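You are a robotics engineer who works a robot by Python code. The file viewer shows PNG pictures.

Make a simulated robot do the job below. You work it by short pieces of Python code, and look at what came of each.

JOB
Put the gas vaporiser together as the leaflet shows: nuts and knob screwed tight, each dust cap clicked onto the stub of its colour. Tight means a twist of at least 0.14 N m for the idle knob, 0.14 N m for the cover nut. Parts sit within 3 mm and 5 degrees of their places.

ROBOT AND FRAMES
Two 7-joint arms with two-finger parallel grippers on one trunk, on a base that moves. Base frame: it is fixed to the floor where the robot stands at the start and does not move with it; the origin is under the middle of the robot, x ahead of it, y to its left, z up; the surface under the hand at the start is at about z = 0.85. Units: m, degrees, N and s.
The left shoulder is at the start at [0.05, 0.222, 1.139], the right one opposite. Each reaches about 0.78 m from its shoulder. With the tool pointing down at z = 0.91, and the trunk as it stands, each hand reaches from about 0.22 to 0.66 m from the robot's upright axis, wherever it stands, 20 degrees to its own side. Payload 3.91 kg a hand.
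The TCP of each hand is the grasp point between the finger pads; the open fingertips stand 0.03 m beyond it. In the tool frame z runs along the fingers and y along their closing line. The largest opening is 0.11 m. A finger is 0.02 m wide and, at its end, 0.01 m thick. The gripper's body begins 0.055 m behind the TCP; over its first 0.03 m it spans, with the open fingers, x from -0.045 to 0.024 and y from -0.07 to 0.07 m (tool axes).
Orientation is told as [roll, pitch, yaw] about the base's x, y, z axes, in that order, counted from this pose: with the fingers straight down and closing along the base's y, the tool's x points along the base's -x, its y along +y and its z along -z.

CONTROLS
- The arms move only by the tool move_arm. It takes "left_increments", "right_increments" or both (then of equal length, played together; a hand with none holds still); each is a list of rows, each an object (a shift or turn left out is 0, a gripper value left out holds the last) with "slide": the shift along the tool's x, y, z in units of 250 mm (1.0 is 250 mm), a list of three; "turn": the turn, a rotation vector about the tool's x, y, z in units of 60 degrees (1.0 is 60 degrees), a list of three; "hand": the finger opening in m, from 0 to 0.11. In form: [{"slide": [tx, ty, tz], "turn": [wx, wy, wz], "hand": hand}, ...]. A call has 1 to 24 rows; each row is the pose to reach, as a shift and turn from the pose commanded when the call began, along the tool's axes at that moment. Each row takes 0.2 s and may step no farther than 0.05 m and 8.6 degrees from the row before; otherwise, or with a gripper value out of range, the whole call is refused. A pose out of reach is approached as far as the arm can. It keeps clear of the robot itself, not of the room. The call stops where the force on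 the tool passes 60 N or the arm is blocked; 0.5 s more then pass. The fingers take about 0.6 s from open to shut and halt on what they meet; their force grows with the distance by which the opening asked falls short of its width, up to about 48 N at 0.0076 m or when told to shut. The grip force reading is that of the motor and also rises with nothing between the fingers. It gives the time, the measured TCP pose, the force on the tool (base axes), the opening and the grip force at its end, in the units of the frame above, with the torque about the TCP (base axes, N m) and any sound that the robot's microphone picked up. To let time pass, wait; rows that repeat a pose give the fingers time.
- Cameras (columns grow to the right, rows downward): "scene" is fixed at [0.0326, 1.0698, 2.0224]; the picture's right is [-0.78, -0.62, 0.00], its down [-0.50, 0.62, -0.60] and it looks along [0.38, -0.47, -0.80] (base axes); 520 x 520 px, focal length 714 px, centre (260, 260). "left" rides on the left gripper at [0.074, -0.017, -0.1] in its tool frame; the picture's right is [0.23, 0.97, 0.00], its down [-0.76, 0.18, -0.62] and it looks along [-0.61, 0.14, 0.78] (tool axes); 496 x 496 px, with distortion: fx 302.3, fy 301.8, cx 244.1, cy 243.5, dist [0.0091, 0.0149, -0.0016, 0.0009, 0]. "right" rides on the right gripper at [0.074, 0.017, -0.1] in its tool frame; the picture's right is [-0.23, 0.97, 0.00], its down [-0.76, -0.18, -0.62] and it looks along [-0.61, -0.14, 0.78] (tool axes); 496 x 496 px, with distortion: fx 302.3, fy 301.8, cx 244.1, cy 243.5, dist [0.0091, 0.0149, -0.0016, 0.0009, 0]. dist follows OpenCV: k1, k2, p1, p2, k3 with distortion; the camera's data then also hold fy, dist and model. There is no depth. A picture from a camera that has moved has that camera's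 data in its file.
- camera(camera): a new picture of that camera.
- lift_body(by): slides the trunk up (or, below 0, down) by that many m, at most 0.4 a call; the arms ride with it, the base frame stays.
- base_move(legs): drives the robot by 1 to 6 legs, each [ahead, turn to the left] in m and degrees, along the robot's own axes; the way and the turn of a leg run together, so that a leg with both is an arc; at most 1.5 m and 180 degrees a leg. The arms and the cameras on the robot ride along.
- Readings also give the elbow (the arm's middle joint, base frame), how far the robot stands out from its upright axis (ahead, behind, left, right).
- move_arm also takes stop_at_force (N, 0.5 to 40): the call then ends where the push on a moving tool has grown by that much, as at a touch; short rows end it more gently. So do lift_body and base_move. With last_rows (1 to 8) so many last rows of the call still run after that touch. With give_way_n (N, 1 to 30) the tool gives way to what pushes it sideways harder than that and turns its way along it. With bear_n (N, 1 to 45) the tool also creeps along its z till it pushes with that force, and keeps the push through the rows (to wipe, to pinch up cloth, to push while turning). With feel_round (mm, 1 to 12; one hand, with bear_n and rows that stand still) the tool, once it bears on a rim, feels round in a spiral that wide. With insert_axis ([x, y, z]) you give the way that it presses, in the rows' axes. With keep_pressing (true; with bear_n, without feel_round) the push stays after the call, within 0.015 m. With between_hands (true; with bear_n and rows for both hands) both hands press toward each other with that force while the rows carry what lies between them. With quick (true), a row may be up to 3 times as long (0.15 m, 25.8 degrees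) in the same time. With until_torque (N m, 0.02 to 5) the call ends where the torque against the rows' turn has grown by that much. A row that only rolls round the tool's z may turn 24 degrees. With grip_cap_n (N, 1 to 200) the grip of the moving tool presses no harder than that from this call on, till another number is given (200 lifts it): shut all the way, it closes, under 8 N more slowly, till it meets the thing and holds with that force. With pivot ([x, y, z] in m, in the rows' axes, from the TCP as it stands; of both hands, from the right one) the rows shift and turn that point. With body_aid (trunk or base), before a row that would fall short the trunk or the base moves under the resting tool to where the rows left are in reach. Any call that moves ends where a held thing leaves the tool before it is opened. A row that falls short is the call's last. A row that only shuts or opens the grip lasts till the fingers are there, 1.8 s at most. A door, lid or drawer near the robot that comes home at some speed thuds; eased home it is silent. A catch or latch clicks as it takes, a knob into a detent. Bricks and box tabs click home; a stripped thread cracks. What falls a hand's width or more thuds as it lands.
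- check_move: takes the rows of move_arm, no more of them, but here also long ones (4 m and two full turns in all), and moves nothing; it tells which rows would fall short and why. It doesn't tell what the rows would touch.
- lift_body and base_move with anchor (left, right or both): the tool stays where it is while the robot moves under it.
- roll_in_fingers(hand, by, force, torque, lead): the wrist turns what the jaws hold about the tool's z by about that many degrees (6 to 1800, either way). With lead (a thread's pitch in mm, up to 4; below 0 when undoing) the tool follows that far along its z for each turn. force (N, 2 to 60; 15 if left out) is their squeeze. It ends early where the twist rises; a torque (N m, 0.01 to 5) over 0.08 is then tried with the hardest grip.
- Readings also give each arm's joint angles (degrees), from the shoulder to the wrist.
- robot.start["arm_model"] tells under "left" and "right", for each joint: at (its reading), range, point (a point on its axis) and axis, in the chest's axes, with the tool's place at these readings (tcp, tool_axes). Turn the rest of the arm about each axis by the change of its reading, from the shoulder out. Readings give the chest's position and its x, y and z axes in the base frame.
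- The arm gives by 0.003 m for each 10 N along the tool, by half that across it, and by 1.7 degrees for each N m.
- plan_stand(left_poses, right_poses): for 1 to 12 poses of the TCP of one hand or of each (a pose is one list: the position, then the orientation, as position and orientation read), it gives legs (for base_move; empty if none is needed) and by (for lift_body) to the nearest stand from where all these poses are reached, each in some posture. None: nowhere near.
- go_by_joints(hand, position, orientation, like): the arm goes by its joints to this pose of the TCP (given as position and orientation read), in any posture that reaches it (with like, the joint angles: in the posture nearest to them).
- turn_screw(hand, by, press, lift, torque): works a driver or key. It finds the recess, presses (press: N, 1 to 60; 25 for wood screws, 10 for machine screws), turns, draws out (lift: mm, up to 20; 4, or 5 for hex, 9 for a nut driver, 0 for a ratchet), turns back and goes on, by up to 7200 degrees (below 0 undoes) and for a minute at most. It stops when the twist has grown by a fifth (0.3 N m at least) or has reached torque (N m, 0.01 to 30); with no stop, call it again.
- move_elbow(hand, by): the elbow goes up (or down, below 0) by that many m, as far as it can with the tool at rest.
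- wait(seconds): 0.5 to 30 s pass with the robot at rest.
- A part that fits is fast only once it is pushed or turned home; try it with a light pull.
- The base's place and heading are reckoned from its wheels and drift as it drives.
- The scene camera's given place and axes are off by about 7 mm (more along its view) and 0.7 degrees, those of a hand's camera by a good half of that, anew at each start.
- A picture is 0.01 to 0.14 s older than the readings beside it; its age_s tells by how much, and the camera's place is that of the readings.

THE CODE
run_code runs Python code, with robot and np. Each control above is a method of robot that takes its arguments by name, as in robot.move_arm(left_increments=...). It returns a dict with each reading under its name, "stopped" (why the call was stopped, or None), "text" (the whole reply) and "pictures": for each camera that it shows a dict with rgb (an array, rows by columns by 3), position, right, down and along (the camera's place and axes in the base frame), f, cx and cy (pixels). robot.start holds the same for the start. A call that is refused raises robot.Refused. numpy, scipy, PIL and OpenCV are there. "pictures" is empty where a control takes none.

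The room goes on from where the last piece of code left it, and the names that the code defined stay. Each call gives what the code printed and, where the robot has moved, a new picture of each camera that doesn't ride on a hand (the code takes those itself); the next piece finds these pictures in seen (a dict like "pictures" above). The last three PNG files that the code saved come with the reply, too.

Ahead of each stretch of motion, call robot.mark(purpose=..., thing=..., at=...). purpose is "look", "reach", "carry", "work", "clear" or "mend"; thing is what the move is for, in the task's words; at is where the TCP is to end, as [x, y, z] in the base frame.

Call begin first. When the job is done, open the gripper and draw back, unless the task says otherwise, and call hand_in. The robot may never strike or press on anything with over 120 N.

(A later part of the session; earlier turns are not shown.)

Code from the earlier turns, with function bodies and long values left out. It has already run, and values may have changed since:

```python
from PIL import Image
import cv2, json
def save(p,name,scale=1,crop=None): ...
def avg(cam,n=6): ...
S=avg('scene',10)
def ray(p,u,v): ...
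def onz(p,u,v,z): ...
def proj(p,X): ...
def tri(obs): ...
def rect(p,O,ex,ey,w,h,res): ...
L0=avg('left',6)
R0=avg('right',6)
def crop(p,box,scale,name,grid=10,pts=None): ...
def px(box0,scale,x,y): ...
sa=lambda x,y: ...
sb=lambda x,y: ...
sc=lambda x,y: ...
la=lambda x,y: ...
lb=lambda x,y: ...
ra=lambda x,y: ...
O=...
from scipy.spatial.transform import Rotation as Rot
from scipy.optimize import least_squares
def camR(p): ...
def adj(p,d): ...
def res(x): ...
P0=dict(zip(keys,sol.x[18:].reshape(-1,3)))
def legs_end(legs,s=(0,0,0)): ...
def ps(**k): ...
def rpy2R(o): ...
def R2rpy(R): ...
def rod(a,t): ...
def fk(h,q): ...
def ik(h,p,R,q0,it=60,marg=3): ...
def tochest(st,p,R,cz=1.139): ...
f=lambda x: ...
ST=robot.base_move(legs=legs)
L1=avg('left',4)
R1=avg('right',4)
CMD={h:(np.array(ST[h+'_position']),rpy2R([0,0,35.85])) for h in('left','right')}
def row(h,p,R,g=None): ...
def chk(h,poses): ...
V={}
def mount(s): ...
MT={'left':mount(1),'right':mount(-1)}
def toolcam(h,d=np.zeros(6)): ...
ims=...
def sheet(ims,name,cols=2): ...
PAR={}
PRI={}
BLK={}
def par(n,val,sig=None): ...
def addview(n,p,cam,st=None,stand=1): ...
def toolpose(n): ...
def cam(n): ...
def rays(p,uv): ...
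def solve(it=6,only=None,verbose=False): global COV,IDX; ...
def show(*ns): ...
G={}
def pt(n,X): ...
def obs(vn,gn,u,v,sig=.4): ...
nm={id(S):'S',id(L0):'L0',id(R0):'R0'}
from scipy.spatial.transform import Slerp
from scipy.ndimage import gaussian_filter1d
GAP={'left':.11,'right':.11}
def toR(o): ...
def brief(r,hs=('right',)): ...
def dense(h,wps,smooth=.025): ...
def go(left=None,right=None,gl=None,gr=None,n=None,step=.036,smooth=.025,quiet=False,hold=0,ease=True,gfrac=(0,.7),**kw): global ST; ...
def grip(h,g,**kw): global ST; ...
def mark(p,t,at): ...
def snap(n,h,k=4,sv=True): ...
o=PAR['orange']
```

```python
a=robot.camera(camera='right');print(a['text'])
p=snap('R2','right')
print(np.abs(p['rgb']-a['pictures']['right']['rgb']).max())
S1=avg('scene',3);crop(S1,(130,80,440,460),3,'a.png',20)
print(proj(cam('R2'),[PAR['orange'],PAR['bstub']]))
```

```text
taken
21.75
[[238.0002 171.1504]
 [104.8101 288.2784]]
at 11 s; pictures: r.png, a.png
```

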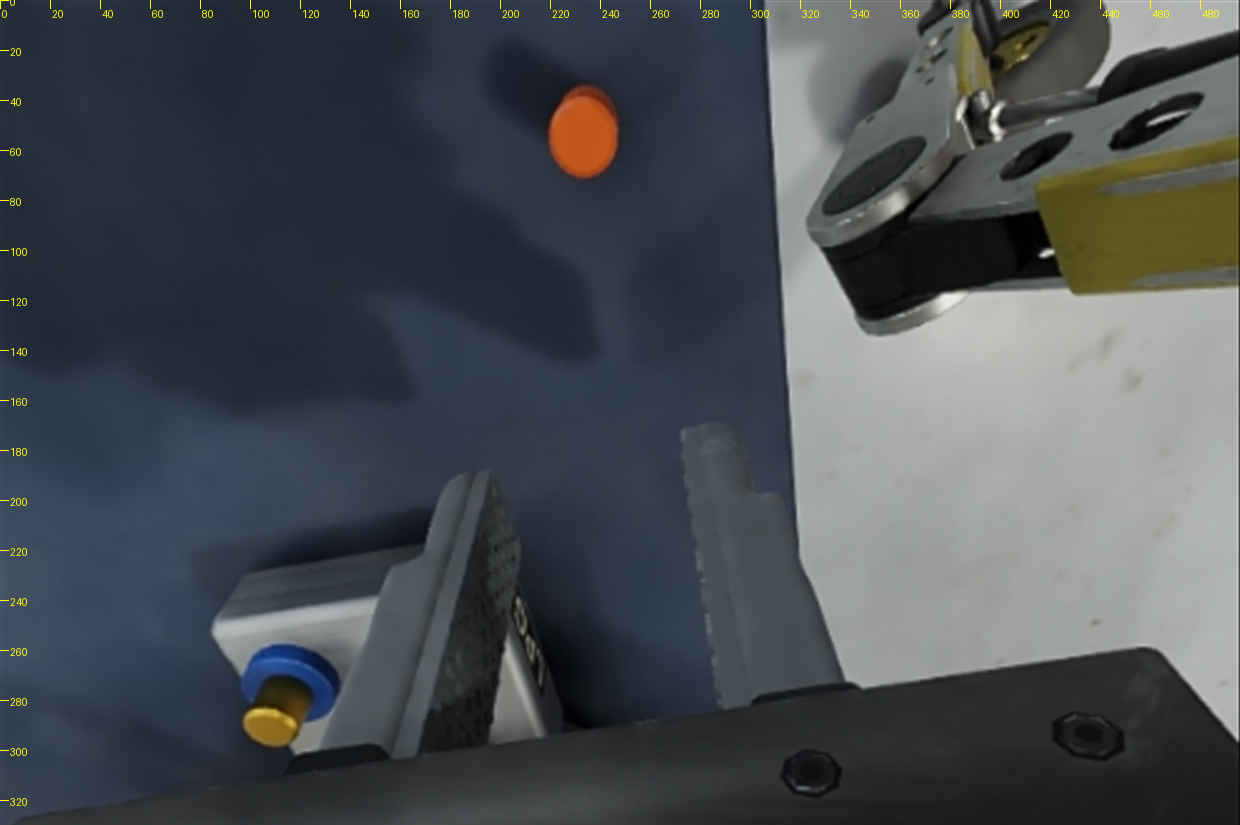

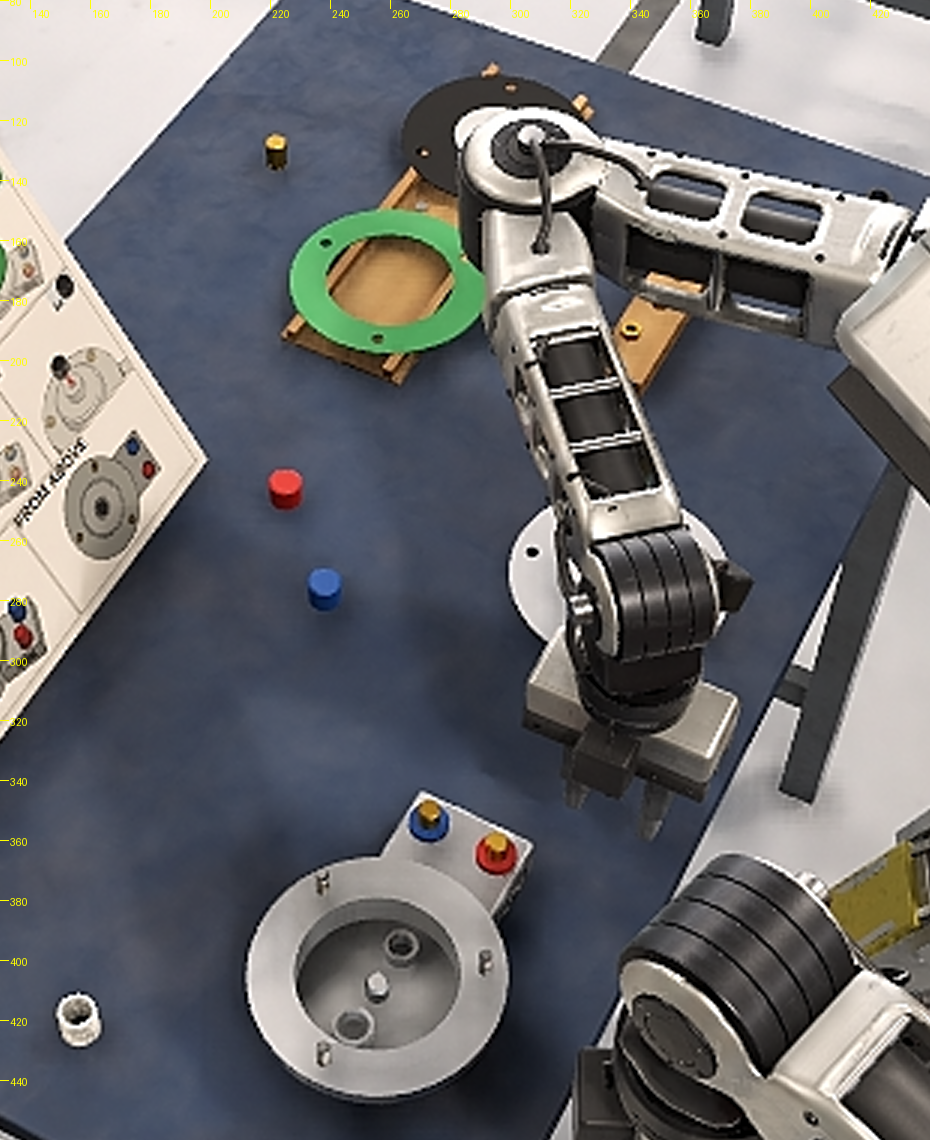

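```python
from scipy.ndimage import map_coordinates
def circ(c,r,ang,R=np.eye(3)):
    a=np.radians(ang);return np.array(c)[:3]+r*np.c_[np.cos(a),np.sin(a),0*a]@R.T
def edges(p,c,r,ang=None,w=3,thr=6,R=np.eye(3),sign=0,off=(0,0),chan=None):
    if ang is None: ang=np.arange(0,360,7.5)
    ang=np.array(ang,float)
    uv=proj(p,circ(c,r,ang,R))+off;t=proj(p,circ(c,r,ang+.5,R))+off-uv;n=np.c_[t[:,1],-t[:,0]];n/=np.linalg.norm(n,axis=1)[:,None]
    n*=np.sign(((proj(p,circ(c,r*1.01,ang,R))+off-uv)*n).sum(1))[:,None]
    s=np.arange(-w-2,w+2.01,.1);Q=uv[:,None]+s[None,:,None]*n[:,None]
    rgb=np.asarray(p['rgb'],float)
    pr=np.stack([map_coordinates(rgb[...,k],[Q[...,1],Q[...,0]],order=3,mode='nearest') for k in range(3)],-1)
    d=gaussian_filter1d(pr,5,axis=1,order=1)*10
    if chan is not None: g=d@np.array(chan,float)*sign
    else: g=np.linalg.norm(d,axis=2)/1.732 if sign==0 else d.mean(2)*sign
    out=[]
    for i in range(len(ang)):
        if not(3<uv[i,0]<rgb.shape[1]-4 and 3<uv[i,1]<rgb.shape[0]-4): continue
        k=20+np.argmax(g[i,20:-20])
        if g[i,k]>thr and 20<k<len(s)-21: out.append(Q[i,k])
    return np.array(out).reshape(-1,2)
def cres(p,E,c,r,R=np.eye(3)):
    d=rays(p,E)@R;o=(np.array(p['position'])-c[:3])@R;t=-o[2]/d[:,2];X=o+d*t[:,None]
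    return (np.linalg.norm(X[:,:2],axis=1)-r)*p['f']/t
EDG={}
def cobs(vn,gn,rn,sig=.5,tag='',**kw):
    p=cam(vn);f=G[gn][1];E=edges(p,f(),PAR[rn][0],**kw);EDG[(vn,gn,rn,tag)]=E
    if len(E)<4: print('few',vn,gn);return
    BLK[(vn,gn,rn,tag)]=(V[vn]['deps']+G[gn][0]+[rn],lambda:cres(cam(vn),E,f(),PAR[rn][0])/sig,.5/sig)
def cfit(p,c,r,fixr=False,**kw):
    c=np.array(c,float)
    for it in range(2):
        E=edges(p,c,r,**kw);kw.pop('off',None);kw['w']=2
        if fixr: c=least_squares(lambda x:cres(p,E,x,r),c,loss='cauchy',f_scale=.4,x_scale=.001).x
        else:
            x=least_squares(lambda x:cres(p,E,np.r_[x[:2],c[2]],x[2]),np.r_[c[:2],r],loss='cauchy',f_scale=.4,x_scale=.001).x;c[:2]=x[:2];r=x[2]
    print('cfit',c,'r %.5f'%r,'n',len(E),'med %.2f'%np.median(np.abs(cres(p,E,c,r))))
    return c,r
def cpt(vn,gn,r,uv=None,sig=.3,**kw):
    p=cam(vn);c=G[gn][1]().copy()
    if uv is not None: c=onz(p,*uv,c[2])
    c,r=cfit(p,c,r,**kw);obs(vn,gn,*proj(p,c)[0],sig);return c,r
cpt('R2','bstub',.006,(107.5,290));cpt('R1','bstub',.006,w=1.5);cpt('R1','rstub',.006,w=1.5);cpt('R1','orange',.006,w=1.5)
solve(10,verbose=True);show('c_right','bstub','orange','seatO')
o2,r_=cfit(cam('R2'),onz(cam('R2'),233.5,54.5,PAR['orange'][2]),.006,w=2)
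p=cam('L0');o=PAR['orange'];A_=np.arange(0,360,20.)
sheet([crop(p,(325,142,355,172),16,None,5,proj(p,np.vstack([circ(o,.006,A_),circ(o-[0,0,.022],.006,A_)]))),
crop(cam('S'),(320,345,350,375),16,None,5,proj(cam('S'),np.vstack([circ(o,.006,A_),circ(o-[0,0,.022],.006,A_)]))),
crop(cam('R1'),(110,25,140,55),16,None,5,proj(cam('R1'),np.vstack([circ(o,.006,A_),circ(o-[0,0,.022],.006,A_)]))),
crop(cam('R2'),(170,140,310,250),4,None,10,proj(toolcam('right',PAR['c_right']),[[a*.0094,b*.018,.03] for a in(1,-1) for b in(1,-1)]))],'a.png')
chk('right',[(o2+[0,0,.05],[0,0,101]),(o2+[0,0,.02],[0,0,101])])
```

```text
cfit [0.4254 0.5244 0.8927] r 0.00721 n 48 med 0.24
cfit [0.4269 0.5218 0.8927] r 0.00674 n 45 med 0.23
cfit [0.3818 0.5129 0.8921] r 0.00710 n 45 med 0.41
cfit [0.3377 0.4531 0.8683] r 0.00594 n 48 med 0.17
c_right [ 0.0029  0.0009 -0.0018 -0.0013  0.001  -0.0088] +- [0.0004 0.0005 0.0007 0.0029 0.0025 0.0016]
bstub [0.4244 0.522  0.8947] +- [0.0006 0.0007 0.001 ]
orange [0.3361 0.4531 0.8695] +- [0.0008 0.0009 0.0022]
seatO [0.3889 0.5948 0.8721] +- [0.001  0.0008 0.0019]
cfit [0.3378 0.3965 0.8695] r 0.00609 n 47 med 0.09
every row is in reach
at 11 s; pictures: scene, a.png
```

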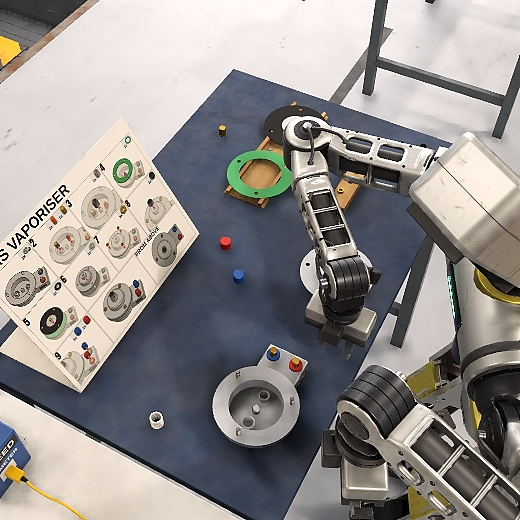

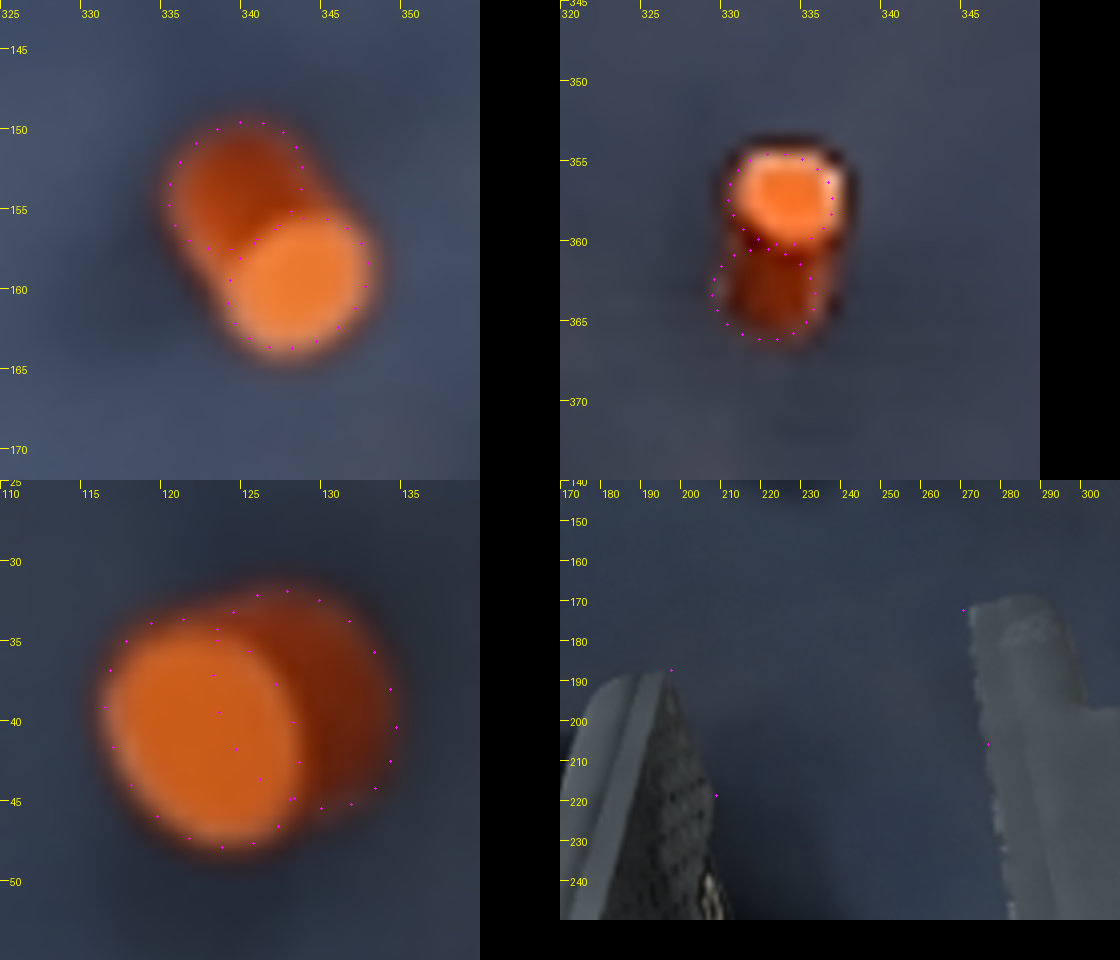

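```python
par('tip',[.0094,.03,.0555],[.001,.0005,.001])
def tipobs(h,gap,pts):
    a=np.array(pts,float)
    BLK[(h,'tips',gap)]=(['c_'+h,'tip'],lambda:((proj(toolcam(h,PAR['c_'+h]),np.c_[a[:,2]*PAR['tip'][0],a[:,3]*(PAR['tip'][2]-.055+gap/2),np.ones(len(a))*PAR['tip'][1]])-a[:,:2])/.5).ravel(),10)
tipobs('right',.036,[(196,187.4,1,-1),(208.5,218.5,-1,-1),(272.1,171.2,1,1)])
solve(8);show('tip','c_right')
par('o2',o2[:2],.05);G['o2']=(['o2','orange'],lambda:np.r_[PAR['o2'],PAR['orange'][2]])
cpt('R2','o2',.006,(233.5,54.5));solve(5);o2=G['o2'][1]();print(o2)
mark('reach','orange pin',o2+[0,0,.02])
go(right=[(o2+[0,0,.041],[0,0,101])],gr=.032)
snap('R3','right');cpt('R3','o2',.006,w=5);solve(6,verbose=True);show('o2','orange','c_right');print(toolpose('R3')[0],CMD['right'][0])
```

```text
tip [0.0096 0.0301 0.0559] +- [0.0001 0.0005 0.0002]
c_right [ 0.0031  0.001  -0.0038 -0.0032  0.0002 -0.0091] +- [0.0004 0.0005 0.0008 0.0029 0.0024 0.0016]
cfit [0.3376 0.3957 0.8711] r 0.00610 n 47 med 0.09
[0.3376 0.3957 0.8711]
right t 12.0 p [0.3353, 0.395, 0.9125] o [-0.1, 0.0, 101.1] F [-0.8, -0.3, 0.1] M [0.01, -0.01, 0.0] gap 0.0321 gf 0.1 q [86.8, 32.9, -96.8, 142.2, 81.6, -87.0, 44.4] cz 1.1387
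  !! None ["right joints allow a turn about the tool's z of: [130.0, -210.0]"]
cfit [0.3381 0.3965 0.8711] r 0.00426 n 13 med 0.33
o2 [0.3378 0.3957] +- [0.0003 0.0006]
orange [0.3357 0.453  0.8723] +- [0.0006 0.0008 0.0014]
c_right [ 0.0031  0.001  -0.0037 -0.0033  0.0006 -0.0093] +- [0.0004 0.0005 0.0008 0.0029 0.0023 0.0015]
[0.3351 0.395  0.9126] [0.3376 0.3957 0.9121]
at 12 s; pictures: scene, r.png
```

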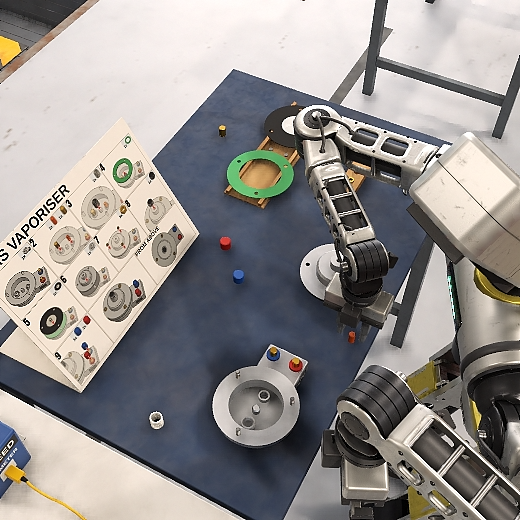

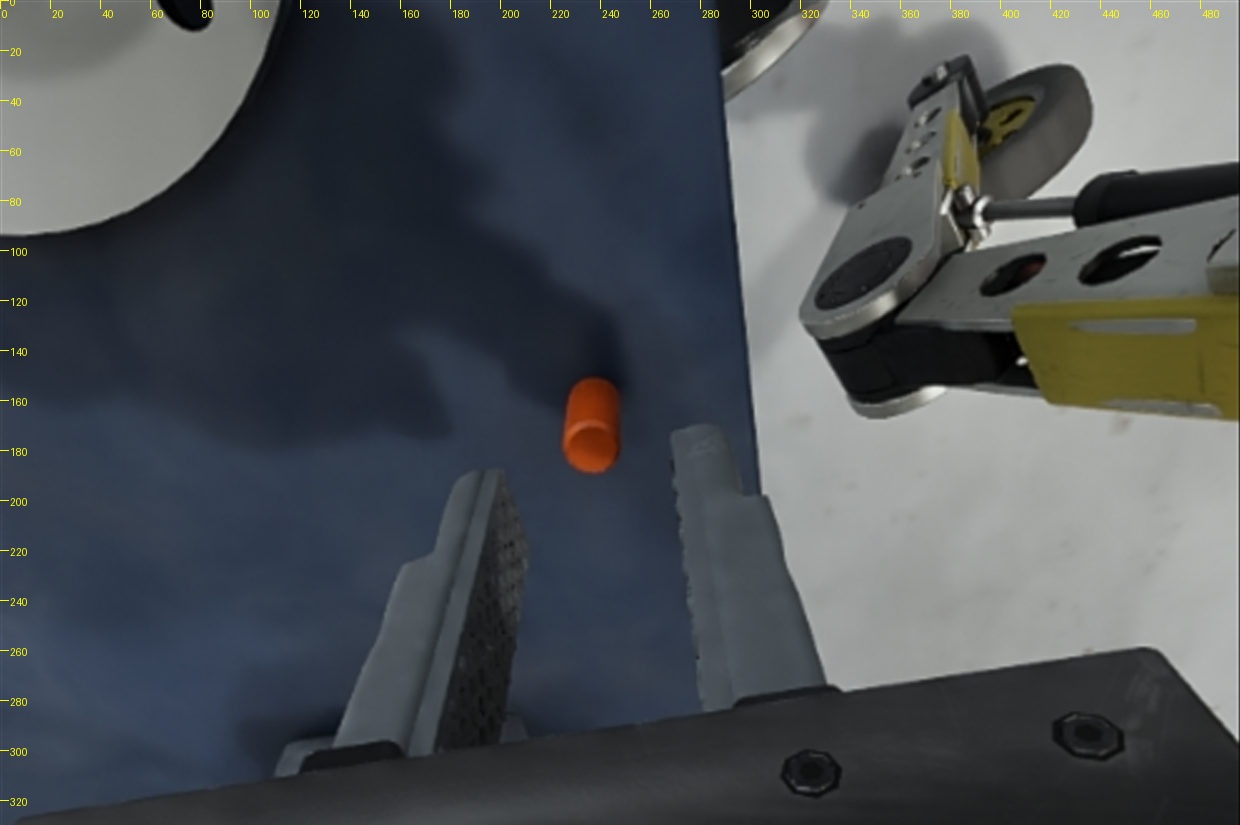

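```python
obs('R3','o2',236.6,178.4);solve(6,verbose=True);show('o2','orange')
o2=G['o2'][1]()
def to(h,vn,target):  # command that brings the measured TCP to target
    return CMD[h][0]+np.array(target)-toolpose(vn)[0]
t=to('right','R3',o2+[0,0,.02]);print(o2,t)
go(right=[(t,None)],n=4)
p=snap('R4','right')
t4,R4=toolpose('R4');X=onz(cam('R4'),*proj(cam('R4'),o2)[0],o2[2])
crop(p,(170,130,310,250),7,'r.png',10,proj(cam('R4'),np.vstack([circ(o2,.006,A_),circ(o2-[0,0,.022],.006,A_)])));print(t4,R4.T@(o2-t4))
```

```text
bad ('R3', 'o2') 9.1
o2 [0.3373 0.3957] +- [0.0003 0.0006]
orange [0.3364 0.4518 0.8678] +- [0.0007 0.0009 0.0019]
[0.3373 0.3957 0.8678] [0.3391 0.396  0.887 ]
right t 13.1 p [0.3413, 0.3969, 0.8877] o [-0.1, 0.1, 101.1] F [-0.9, 0.0, 0.3] M [0.03, 0.01, -0.04] gap 0.0321 gf 0.1 q [83.6, 33.3, -100.5, 140.7, 75.7, -85.5, 43.2] cz 1.1387
  !! None ["right joints allow a turn about the tool's z of: [130.0, -220.0]"]
[0.3401 0.3958 0.8873] [-0.0005  0.0028  0.0196]
at 13 s; pictures: scene, r.png
```

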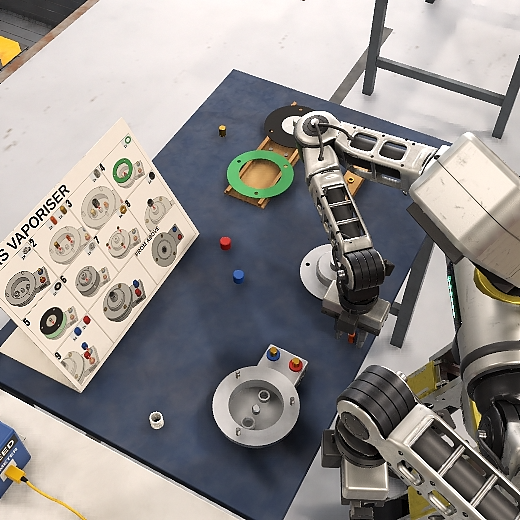

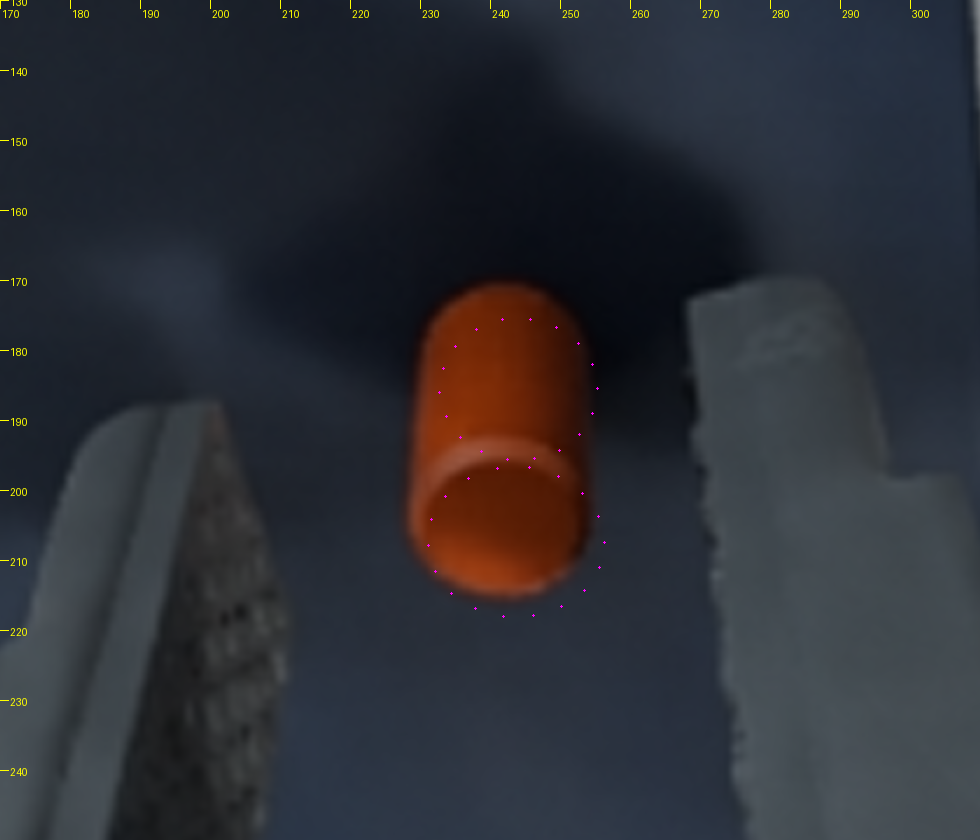

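```python
EP={'left':0,'right':0};EP0={}
def newepoch(h):
    EP[h]+=1;n='e_%s%d'%(h,EP[h]);par(n,np.zeros(6),[.002]*3+[.003]*3);EP0[n]=CMD[h][0].copy()
for h in EP: newepoch(h)
_addview=addview
def addview(n,p,cam_,st=None,stand=1,cmd=None):
    _addview(n,p,cam_,st,stand);v=V[n]
    if cam_=='scene': return
    par('v_'+n,np.zeros(6),[.0009,.0009,.0005]+[.0012]*3)
    if stand==0: return
    c=cmd or (CMD[cam_][0].copy(),CMD[cam_][1].copy());v['cmd']=c;e='e_%s%d'%(cam_,EP[cam_])
    def f():
        t,R=toolpose(n);Re=Rot.from_rotvec(PAR[e][3:]).as_matrix()
        return np.r_[(Re@(c[0]-EP0[e])+EP0[e]+PAR[e][:3]-t)/.0005,Rot.from_matrix(Re@c[1]@R.T).as_rotvec()/.0025]
    BLK[(n,'cmd')]=(['v_'+n,e],f,3)
Ry=rpy2R([0,0,101])
for n,c in dict(L0=None,R0=None,L1=None,R1=(np.array(V['R1']['st']['right_position']),rpy2R([0,0,35.85])),R2=(np.array([.3376,.4529,.9263]),Ry),R3=(np.array([.3376,.3957,.9121]),Ry),R4=None).items():
    v=V[n];addview(n,v['p'],v['cam'],v['st'],v['stand'],c)
obs('R4','o2',241.3,204.0);solve(15,verbose=True);show('o2','orange','c_right','e_right1','seatO')
o2=G['o2'][1]();t4,R4=toolpose('R4');d=R4.T@(o2-t4);print(d)
for n in('R1','R2','R3','R4'): print(n,toolpose(n)[0]-V[n]['cmd'][0],V[n]['t']-V[n]['cmd'][0],V[n]['st']['chest position'],V[n]['st']['robot x, y, heading'])
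go(right=[(CMD['right'][0]+R4@[0,d[1],0],None)],n=1,gr=.02,quiet=True)
grip('right',0,grip_cap_n=20)
p=snap('R5','right',sv=False);crop(p,(170,130,310,250),7,'r.png',10);
```

```text
o2 [0.3379 0.3954] +- [0.0005 0.0007]
orange [0.3375 0.4514 0.8648] +- [0.0007 0.0009 0.0014]
c_right [ 0.0032  0.0007 -0.0036 -0.0046 -0.0003 -0.009 ] +- [0.0004 0.0005 0.0008 0.003  0.0025 0.0016]
e_right1 [-0.0003 -0.0001  0.0004 -0.0013 -0.0007  0.002 ] +- [0.0005 0.0005 0.0004 0.0012 0.0012 0.0012]
seatO [0.3906 0.5951 0.8695] +- [0.001  0.0009 0.0015]
[0.     0.0017 0.0226]
R1 [-0.0006  0.0004  0.0001] [-0.0001 -0.0001  0.0002] [0.0955, 0.3331, 1.1391] [0.0974, 0.3304, 35.9]
R2 [-0.0006 -0.0006  0.0002] [-0.0008  0.0005  0.0002] [0.0958, 0.3333, 1.1387] [0.0975, 0.3304, 35.9]
R3 [-0.001   0.0006  0.0007] [-0.0023 -0.0006  0.0005] [0.0958, 0.3333, 1.1387] [0.0975, 0.3304, 35.9]
R4 [ 0.0004 -0.0002  0.0003] [ 0.001  -0.0002  0.0003] [0.0958, 0.3332, 1.1387] [0.0975, 0.3304, 35.9]
right t 14.8 p [0.3375, 0.3955, 0.8871] o [-0.1, 0.1, 101.1] F [0.3, 0.5, -0.6] M [-0.01, -0.02, -0.03] gap 0.0107 gf 19.6 q [83.3, 32.9, -100.7, 140.9, 75.4, -85.6, 43.8] cz 1.1387
  !! None ['left_mean force: [-0.11, -0.13, 0.04]', 'right_mean force: [-0.06, 0.05, -0.01]', "right joints allow a turn about the tool's z of: [130.0, -220.0]"]
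at 15 s; pictures: scene, r.png
```

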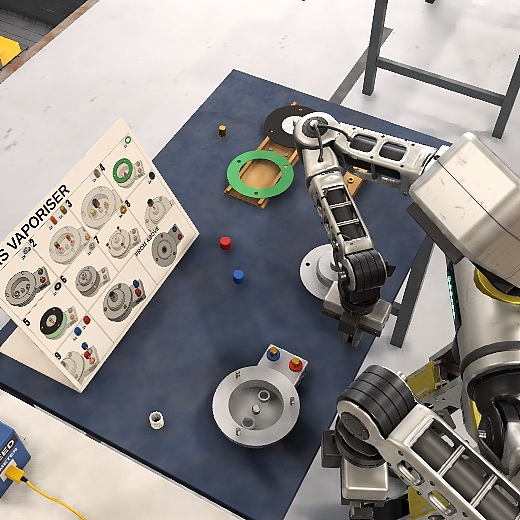

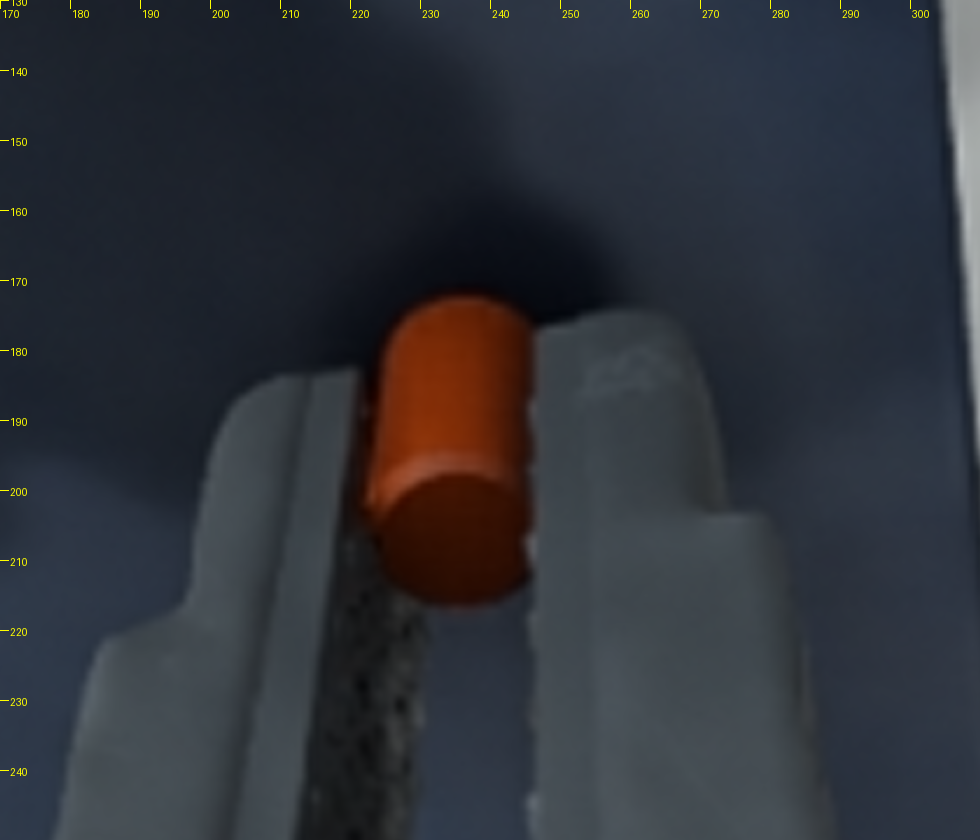

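```python
s=PAR['seatO'];c=CMD['right'][0]
mark('carry','orange pin',[s[0],s[1],.907])
go(right=[([c[0]+.003,c[1]+.02,.955],None),([s[0],s[1]-.01,.97],None),([s[0],s[1],.955],None)],smooth=.04)
p=snap('R6','right');snap('L2','left');
```

```text
right t 17.2 p [0.3899, 0.5953, 0.9549] o [0.0, 0.3, 101.1] F [-0.4, -0.1, 0.0] M [-0.03, 0.0, -0.02] gap 0.0107 gf 20.2 q [91.2, 8.1, -90.3, 93.0, 91.3, -90.1, 19.5] cz 1.1391
  !! None ["right joints allow a turn about the tool's z of: [150.0, -190.0]"]
at 17 s; pictures: scene, r.png, l.png
```

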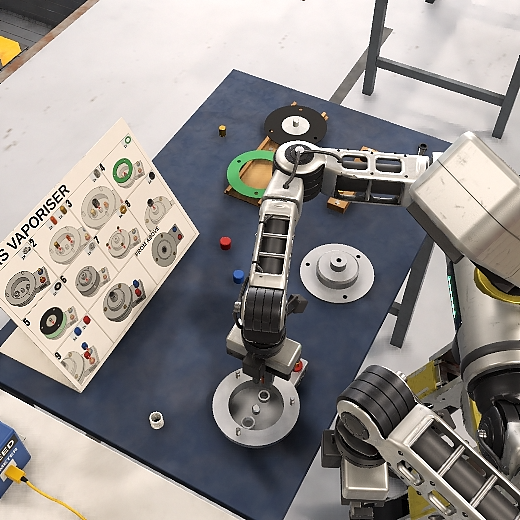

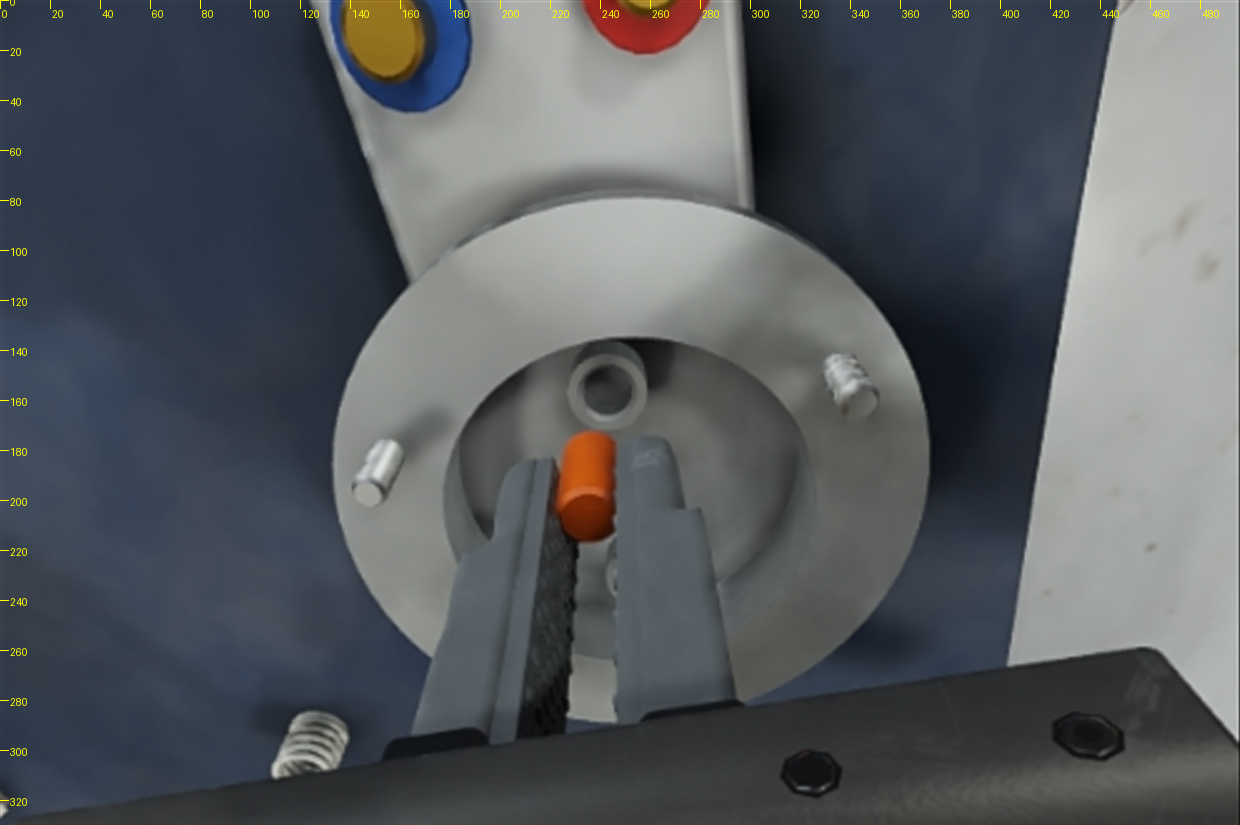

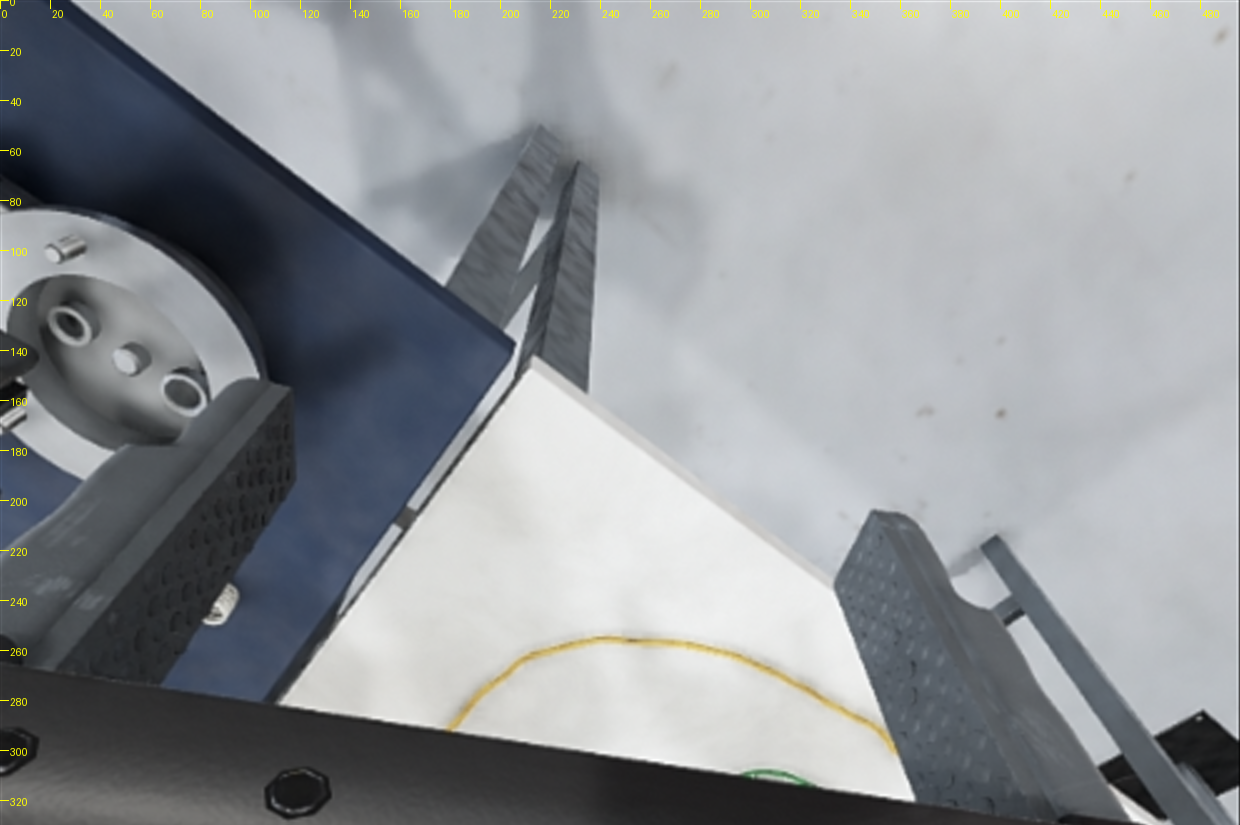

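```python
par('body',[.3855,.6237,.887,np.radians(100.5)],[.01,.01,.01,.1])
par('rout',.075,.005);par('rin',.047,.005);par('seat',[.029,.029,-.018,-.016],[.002,.002,.005,.005]);par('stud',[.063,.018],.004);par('stub',[.104,.023,.004],.005)
par('rsO',.0067,.001);par('rsOo',.0097,.001);par('rsB',.0087,.001);par('rsBo',.0117,.001);par('rstud',.0035,.001);par('rstubr',.007,.001)
def B(x,y,z,b='body'):
    q=PAR[b];c,s=np.cos(q[3]),np.sin(q[3]);return np.array([q[0]+c*x-s*y,q[1]+s*x+c*y,q[2]+z])
old=['post','seatB','seatO','stud1','stud2','stud3','stud1t','rstub','bstub']
for k in list(BLK):
    if k[1] in old: del BLK[k]
for k in old: del PAR[k],PRI[k]
def defbody(b):
    G['fl']=([b],lambda:B(0,0,0,b))
    G['post']=([b,'seat'],lambda:B(0,0,PAR['seat'][3],b));G['seatO']=([b,'seat'],lambda:B(-PAR['seat'][0],0,PAR['seat'][2],b));G['seatB']=([b,'seat'],lambda:B(PAR['seat'][1],0,PAR['seat'][2],b))
    for k,a in(('1',120),('2',0),('3',-120)):
        a=np.radians(a)
        G['stud'+k]=([b,'stud'],lambda a=a:B(PAR['stud'][0]*np.cos(a),PAR['stud'][0]*np.sin(a),0,b))
        G['stud'+k+'t']=([b,'stud'],lambda a=a:B(PAR['stud'][0]*np.cos(a),PAR['stud'][0]*np.sin(a),PAR['stud'][1],b))
    G['rstub']=([b,'stub'],lambda:B(-PAR['stub'][0],PAR['stub'][1],PAR['stub'][2],b));G['bstub']=([b,'stub'],lambda:B(-PAR['stub'][0],-PAR['stub'][1],PAR['stub'][2],b))
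defbody('body')
for k in old:
    for p,u,v in O.get(k,[]): obs(nm[id(p)],k,u,v,.8 if 'stud' in k else .4)
obs('S','bstub',*sa(828,178)[1:])
for k,(x,y) in dict(rstub=(304,470),bstub=(292,666),post=(744,643),seatO=(632,616),seatB=(857,667),stud1t=(669,427)).items(): obs('R1',k,*px((105,20),5,x,y))
for k,(x,y) in dict(post=(302,450),seatO=(168,363),seatB=(443,526),stud1t=(126,192)).items(): obs('L1',k,*px((0,70),6,x,y))
obs('R2','bstub',107.3,290.3,.6)
for k,(x,y) in dict(seatO=(607,391),stud1t=(862,402),stud3t=(369,493),bstub=(380,35)).items(): obs('R6',k,x/2.5,y/2.5,.6)
solve(10)
for n in('R1','R6','S','L0','L1'):
    cobs(n,'fl','rout',w=3,sign=-1,sig=1);cobs(n,'fl','rin',w=3,sign=1,sig=1)
solve(8)
for n in('R1','R6','S','L0','L1'):
    cobs(n,'fl','rout',w=1.5,sign=-1,sig=.8 if n[0]=='R' else 2);cobs(n,'fl','rin',w=1.5,sign=1,sig=.8 if n[0]=='R' else 2)
cobs('R6','seatO','rsO',w=2,sign=1,sig=.8);cobs('R1','seatB','rsB',w=1.5,sign=1,sig=1.5)
solve(10,verbose=True);show('body','rout','rin','seat','stud','stub','rsO','rsB','c_right','orange','e_right1')
p=cam('R6');A_=np.arange(0,360,15.)
t5,R5=toolpose('R5');tc=toolcam('right',PAR['c_right']);zt=t5[2]-PAR['orange'][2]
top=onz(tc,235.2,206.3,zt);print('pin top in tool',top)
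t6,R6=toolpose('R6');print('seat in tool',R6.T@(G['seatO'][1]()-t6))
pts=np.vstack([proj(p,np.vstack([circ(G['seatO'][1](),PAR['rsO'][0],A_),circ(G['stud1t'][1](),.0035,A_),circ(G['stud3t'][1](),.0035,A_),circ(G['stud1'][1](),.004,A_),circ(G['stud3'][1](),.004,A_),circ(G['fl'][1](),PAR['rin'][0],np.arange(0,360,4))])),proj(tc,np.vstack([circ(top,.006,A_),circ(top+[0,0,.024],.006,A_)]))])
crop(p,(130,120,360,230),6,'r.png',10,pts);
```

```text
bad ('L1', 'fl', 'rin', '') 2.2
  bad ('R6', 'seatO', 'rsO', '') 2.7
body [0.3837 0.6239 0.8897 1.7484] +- [0.0005 0.0006 0.0009 0.0026]
rout [0.0755] +- [0.0002]
rin [0.0482] +- [0.0001]
seat [ 0.0293  0.0293 -0.0178 -0.0159] +- [0.0002 0.0003 0.0004 0.0006]
stud [0.0624 0.0194] +- [0.0002 0.0004]
stub [0.1076 0.0232 0.0038] +- [0.0003 0.0002 0.0006]
rsO [0.0066] +- [0.0001]
rsB [0.0088] +- [0.0003]
c_right [ 0.0028  0.0011 -0.0036 -0.002   0.0023 -0.0098] +- [0.0003 0.0004 0.0007 0.0021 0.0019 0.0014]
orange [0.3367 0.452  0.8662] +- [0.0006 0.0006 0.0012]
e_right1 [-0.0002 -0.0002  0.0002 -0.002  -0.0007  0.0018] +- [0.0004 0.0004 0.0003 0.001  0.001  0.001 ]
pin top in tool [ 0.0004 -0.0012  0.0208]
seat in tool [-0.0008  0.0016  0.0824]
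at 17 s; pictures: r.png
```

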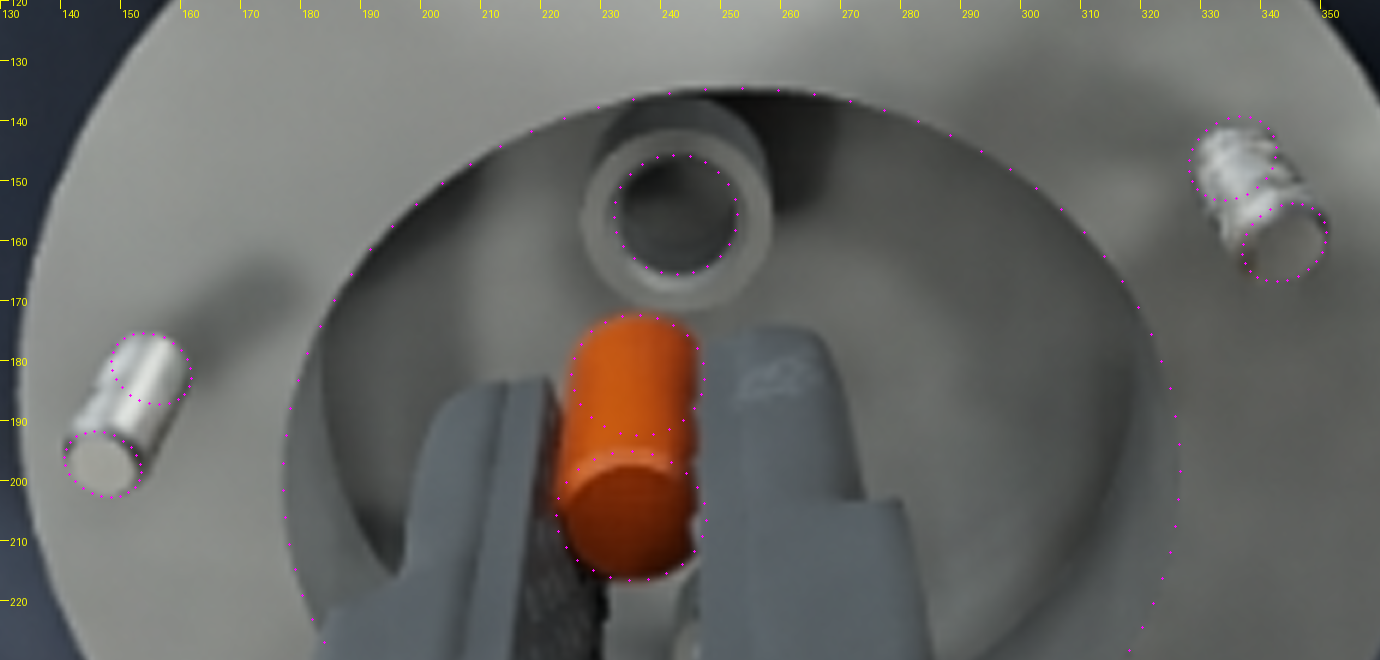

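```python
del BLK[('R6','seatO','rsO','')];cobs('R6','seatO','rsOo',w=2,sign=-1,thr=3,sig=.8)
tipobs('right',.0107,[(221,182.3,1,-1),(246,176.7,1,1)]);print(BLK[('right','tips',.0107)][1]()*.5)
solve(8);show('body','seat','rsOo','orange')
def g(n): return G[n][1]()
def intool(vn,X): t,R=toolpose(vn);return R.T@(np.array(X)-t)
def align(h,vn,held,target,dz):  # command so that held point (tool coords) is dz above target
    t,R=toolpose(vn);return CMD[h][0]+np.array(target)+[0,0,dz]-(t+R@held)
tc=toolcam('right',PAR['c_right']);top=onz(tc,235.2,206.3,toolpose('R5')[0][2]-PAR['orange'][2]);bot=top+[0,0,.024]
t=align('right','R6',bot,g('seatO'),.005);print(bot,t)
go(right=[(t,None)],n=4)
p=snap('R7','right',sv=False)
def fitbody(n,w=4):
    for ww in(w,1.5):
        cobs(n,'fl','rout',w=ww,sign=-1,sig=.8);cobs(n,'fl','rin',w=ww,sign=1,sig=.8,thr=4);solve(5,only=['v_'+n])
fitbody('R7');solve(5);print(intool('R7',g('seatO')),bot)
pts=np.vstack([proj(cam('R7'),np.vstack([circ(g('seatO'),PAR['rsOo'][0],A_),circ(g('stud1t'),.0035,A_),circ(g('stud3t'),.0035,A_),circ(g('fl'),PAR['rin'][0],np.arange(0,360,4))])),proj(tc,circ(bot,.006,A_))])
crop(p,(130,120,360,230),6,'r.png',10,pts);
```

```text
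[ 0.4086 -0.036   0.1336  0.5075]
body [0.3837 0.6239 0.8898 1.7483] +- [0.0005 0.0005 0.0008 0.0025]
seat [ 0.0289  0.0294 -0.0173 -0.0158] +- [0.0002 0.0003 0.0004 0.0006]
rsOo [0.0101] +- [0.0001]
orange [0.3367 0.452  0.8664] +- [0.0006 0.0006 0.0011]
[ 0.0005 -0.0012  0.0446] [0.3875 0.5961 0.9228]
right t 18.4 p [0.3878, 0.5949, 0.9226] o [-0.1, 0.2, 101.1] F [0.4, -0.9, 0.0] M [0.0, 0.03, -0.02] gap 0.0107 gf 19.7 q [88.0, 7.7, -92.7, 93.0, 87.8, -87.3, 20.1] cz 1.139
  !! None ["right joints allow a turn about the tool's z of: [150.0, -190.0]"]
[ 0.0005 -0.0015  0.0498] [ 0.0005 -0.0012  0.0446]
at 18 s; pictures: scene, r.png
```

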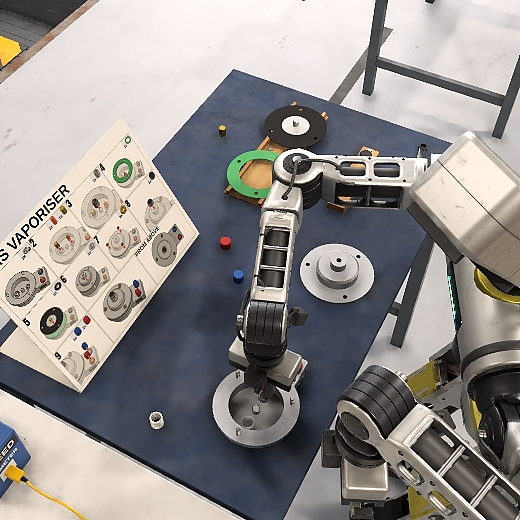

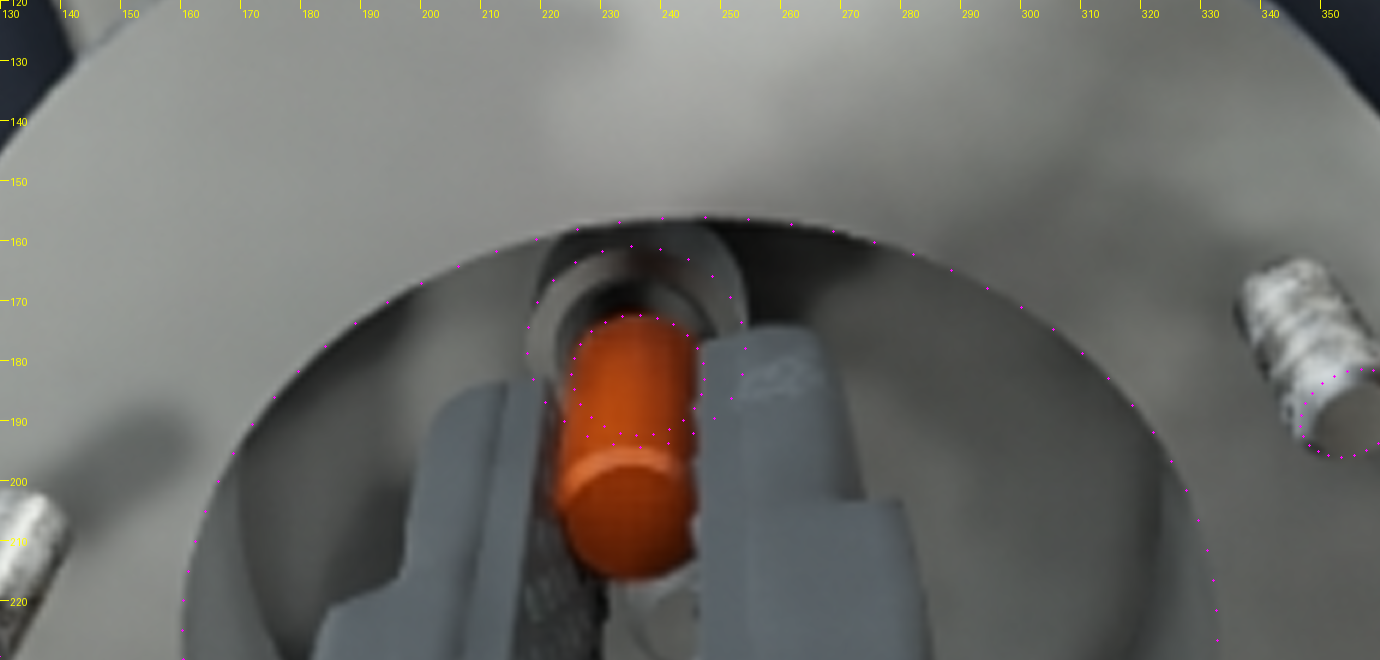

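```python
def press(h,d,F=3,step=.0015,dxy=(0,0),**kw):
    global ST
    c=CMD[h][0].copy();n=min(24,max(1,int(np.ceil(d/step))))
    rows=[row(h,c+[dxy[0],dxy[1],-d*(i+1)/n],CMD[h][1]) for i in range(n)]
    ST=robot.move_arm(**{h+'_increments':rows},stop_at_force=F,**kw)
    c=c+[dxy[0],dxy[1],-d]
    if ST['stopped']: c[2]=ST[h+'_position'][2]
    CMD[h]=(c,CMD[h][1])
    if ST['stopped']: newepoch(h)
    brief(ST,[h])
t=align('right','R7',bot,g('seatO'),.005)
press('right',.018,dxy=(t-CMD['right'][0])[:2])
p=snap('R8','right',sv=False);fitbody('R8');solve(5);print(intool('R8',g('seatO')),bot)
crop(p,(130,120,360,230),6,'r.png',10,proj(tc,circ(top,.006,A_)));
```

```text
right t 21.1 p [0.3877, 0.5963, 0.9129] o [-0.1, 0.2, 101.1] F [-0.2, -0.2, 0.3] M [-0.02, -0.01, 0.01] gap 0.0107 gf 20.0 q [86.8, 7.5, -93.5, 92.3, 86.6, -86.4, 19.7] cz 1.139
  !! stopped in row 11 (right hand): the force on the tool changed by as much as was asked; the commanded pose now lies on the row's line, as far along as the tool got ["right joints allow a turn about the tool's z of: [150.0, -190.0]", "stopped in row 11 (right hand): the force on the tool changed by as much as was asked; the commanded pose now lies on the row's line, as far along as the tool got"]
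[ 0.0018 -0.0002  0.0381] [ 0.0005 -0.0012  0.0446]
at 21 s; pictures: scene, r.png
```

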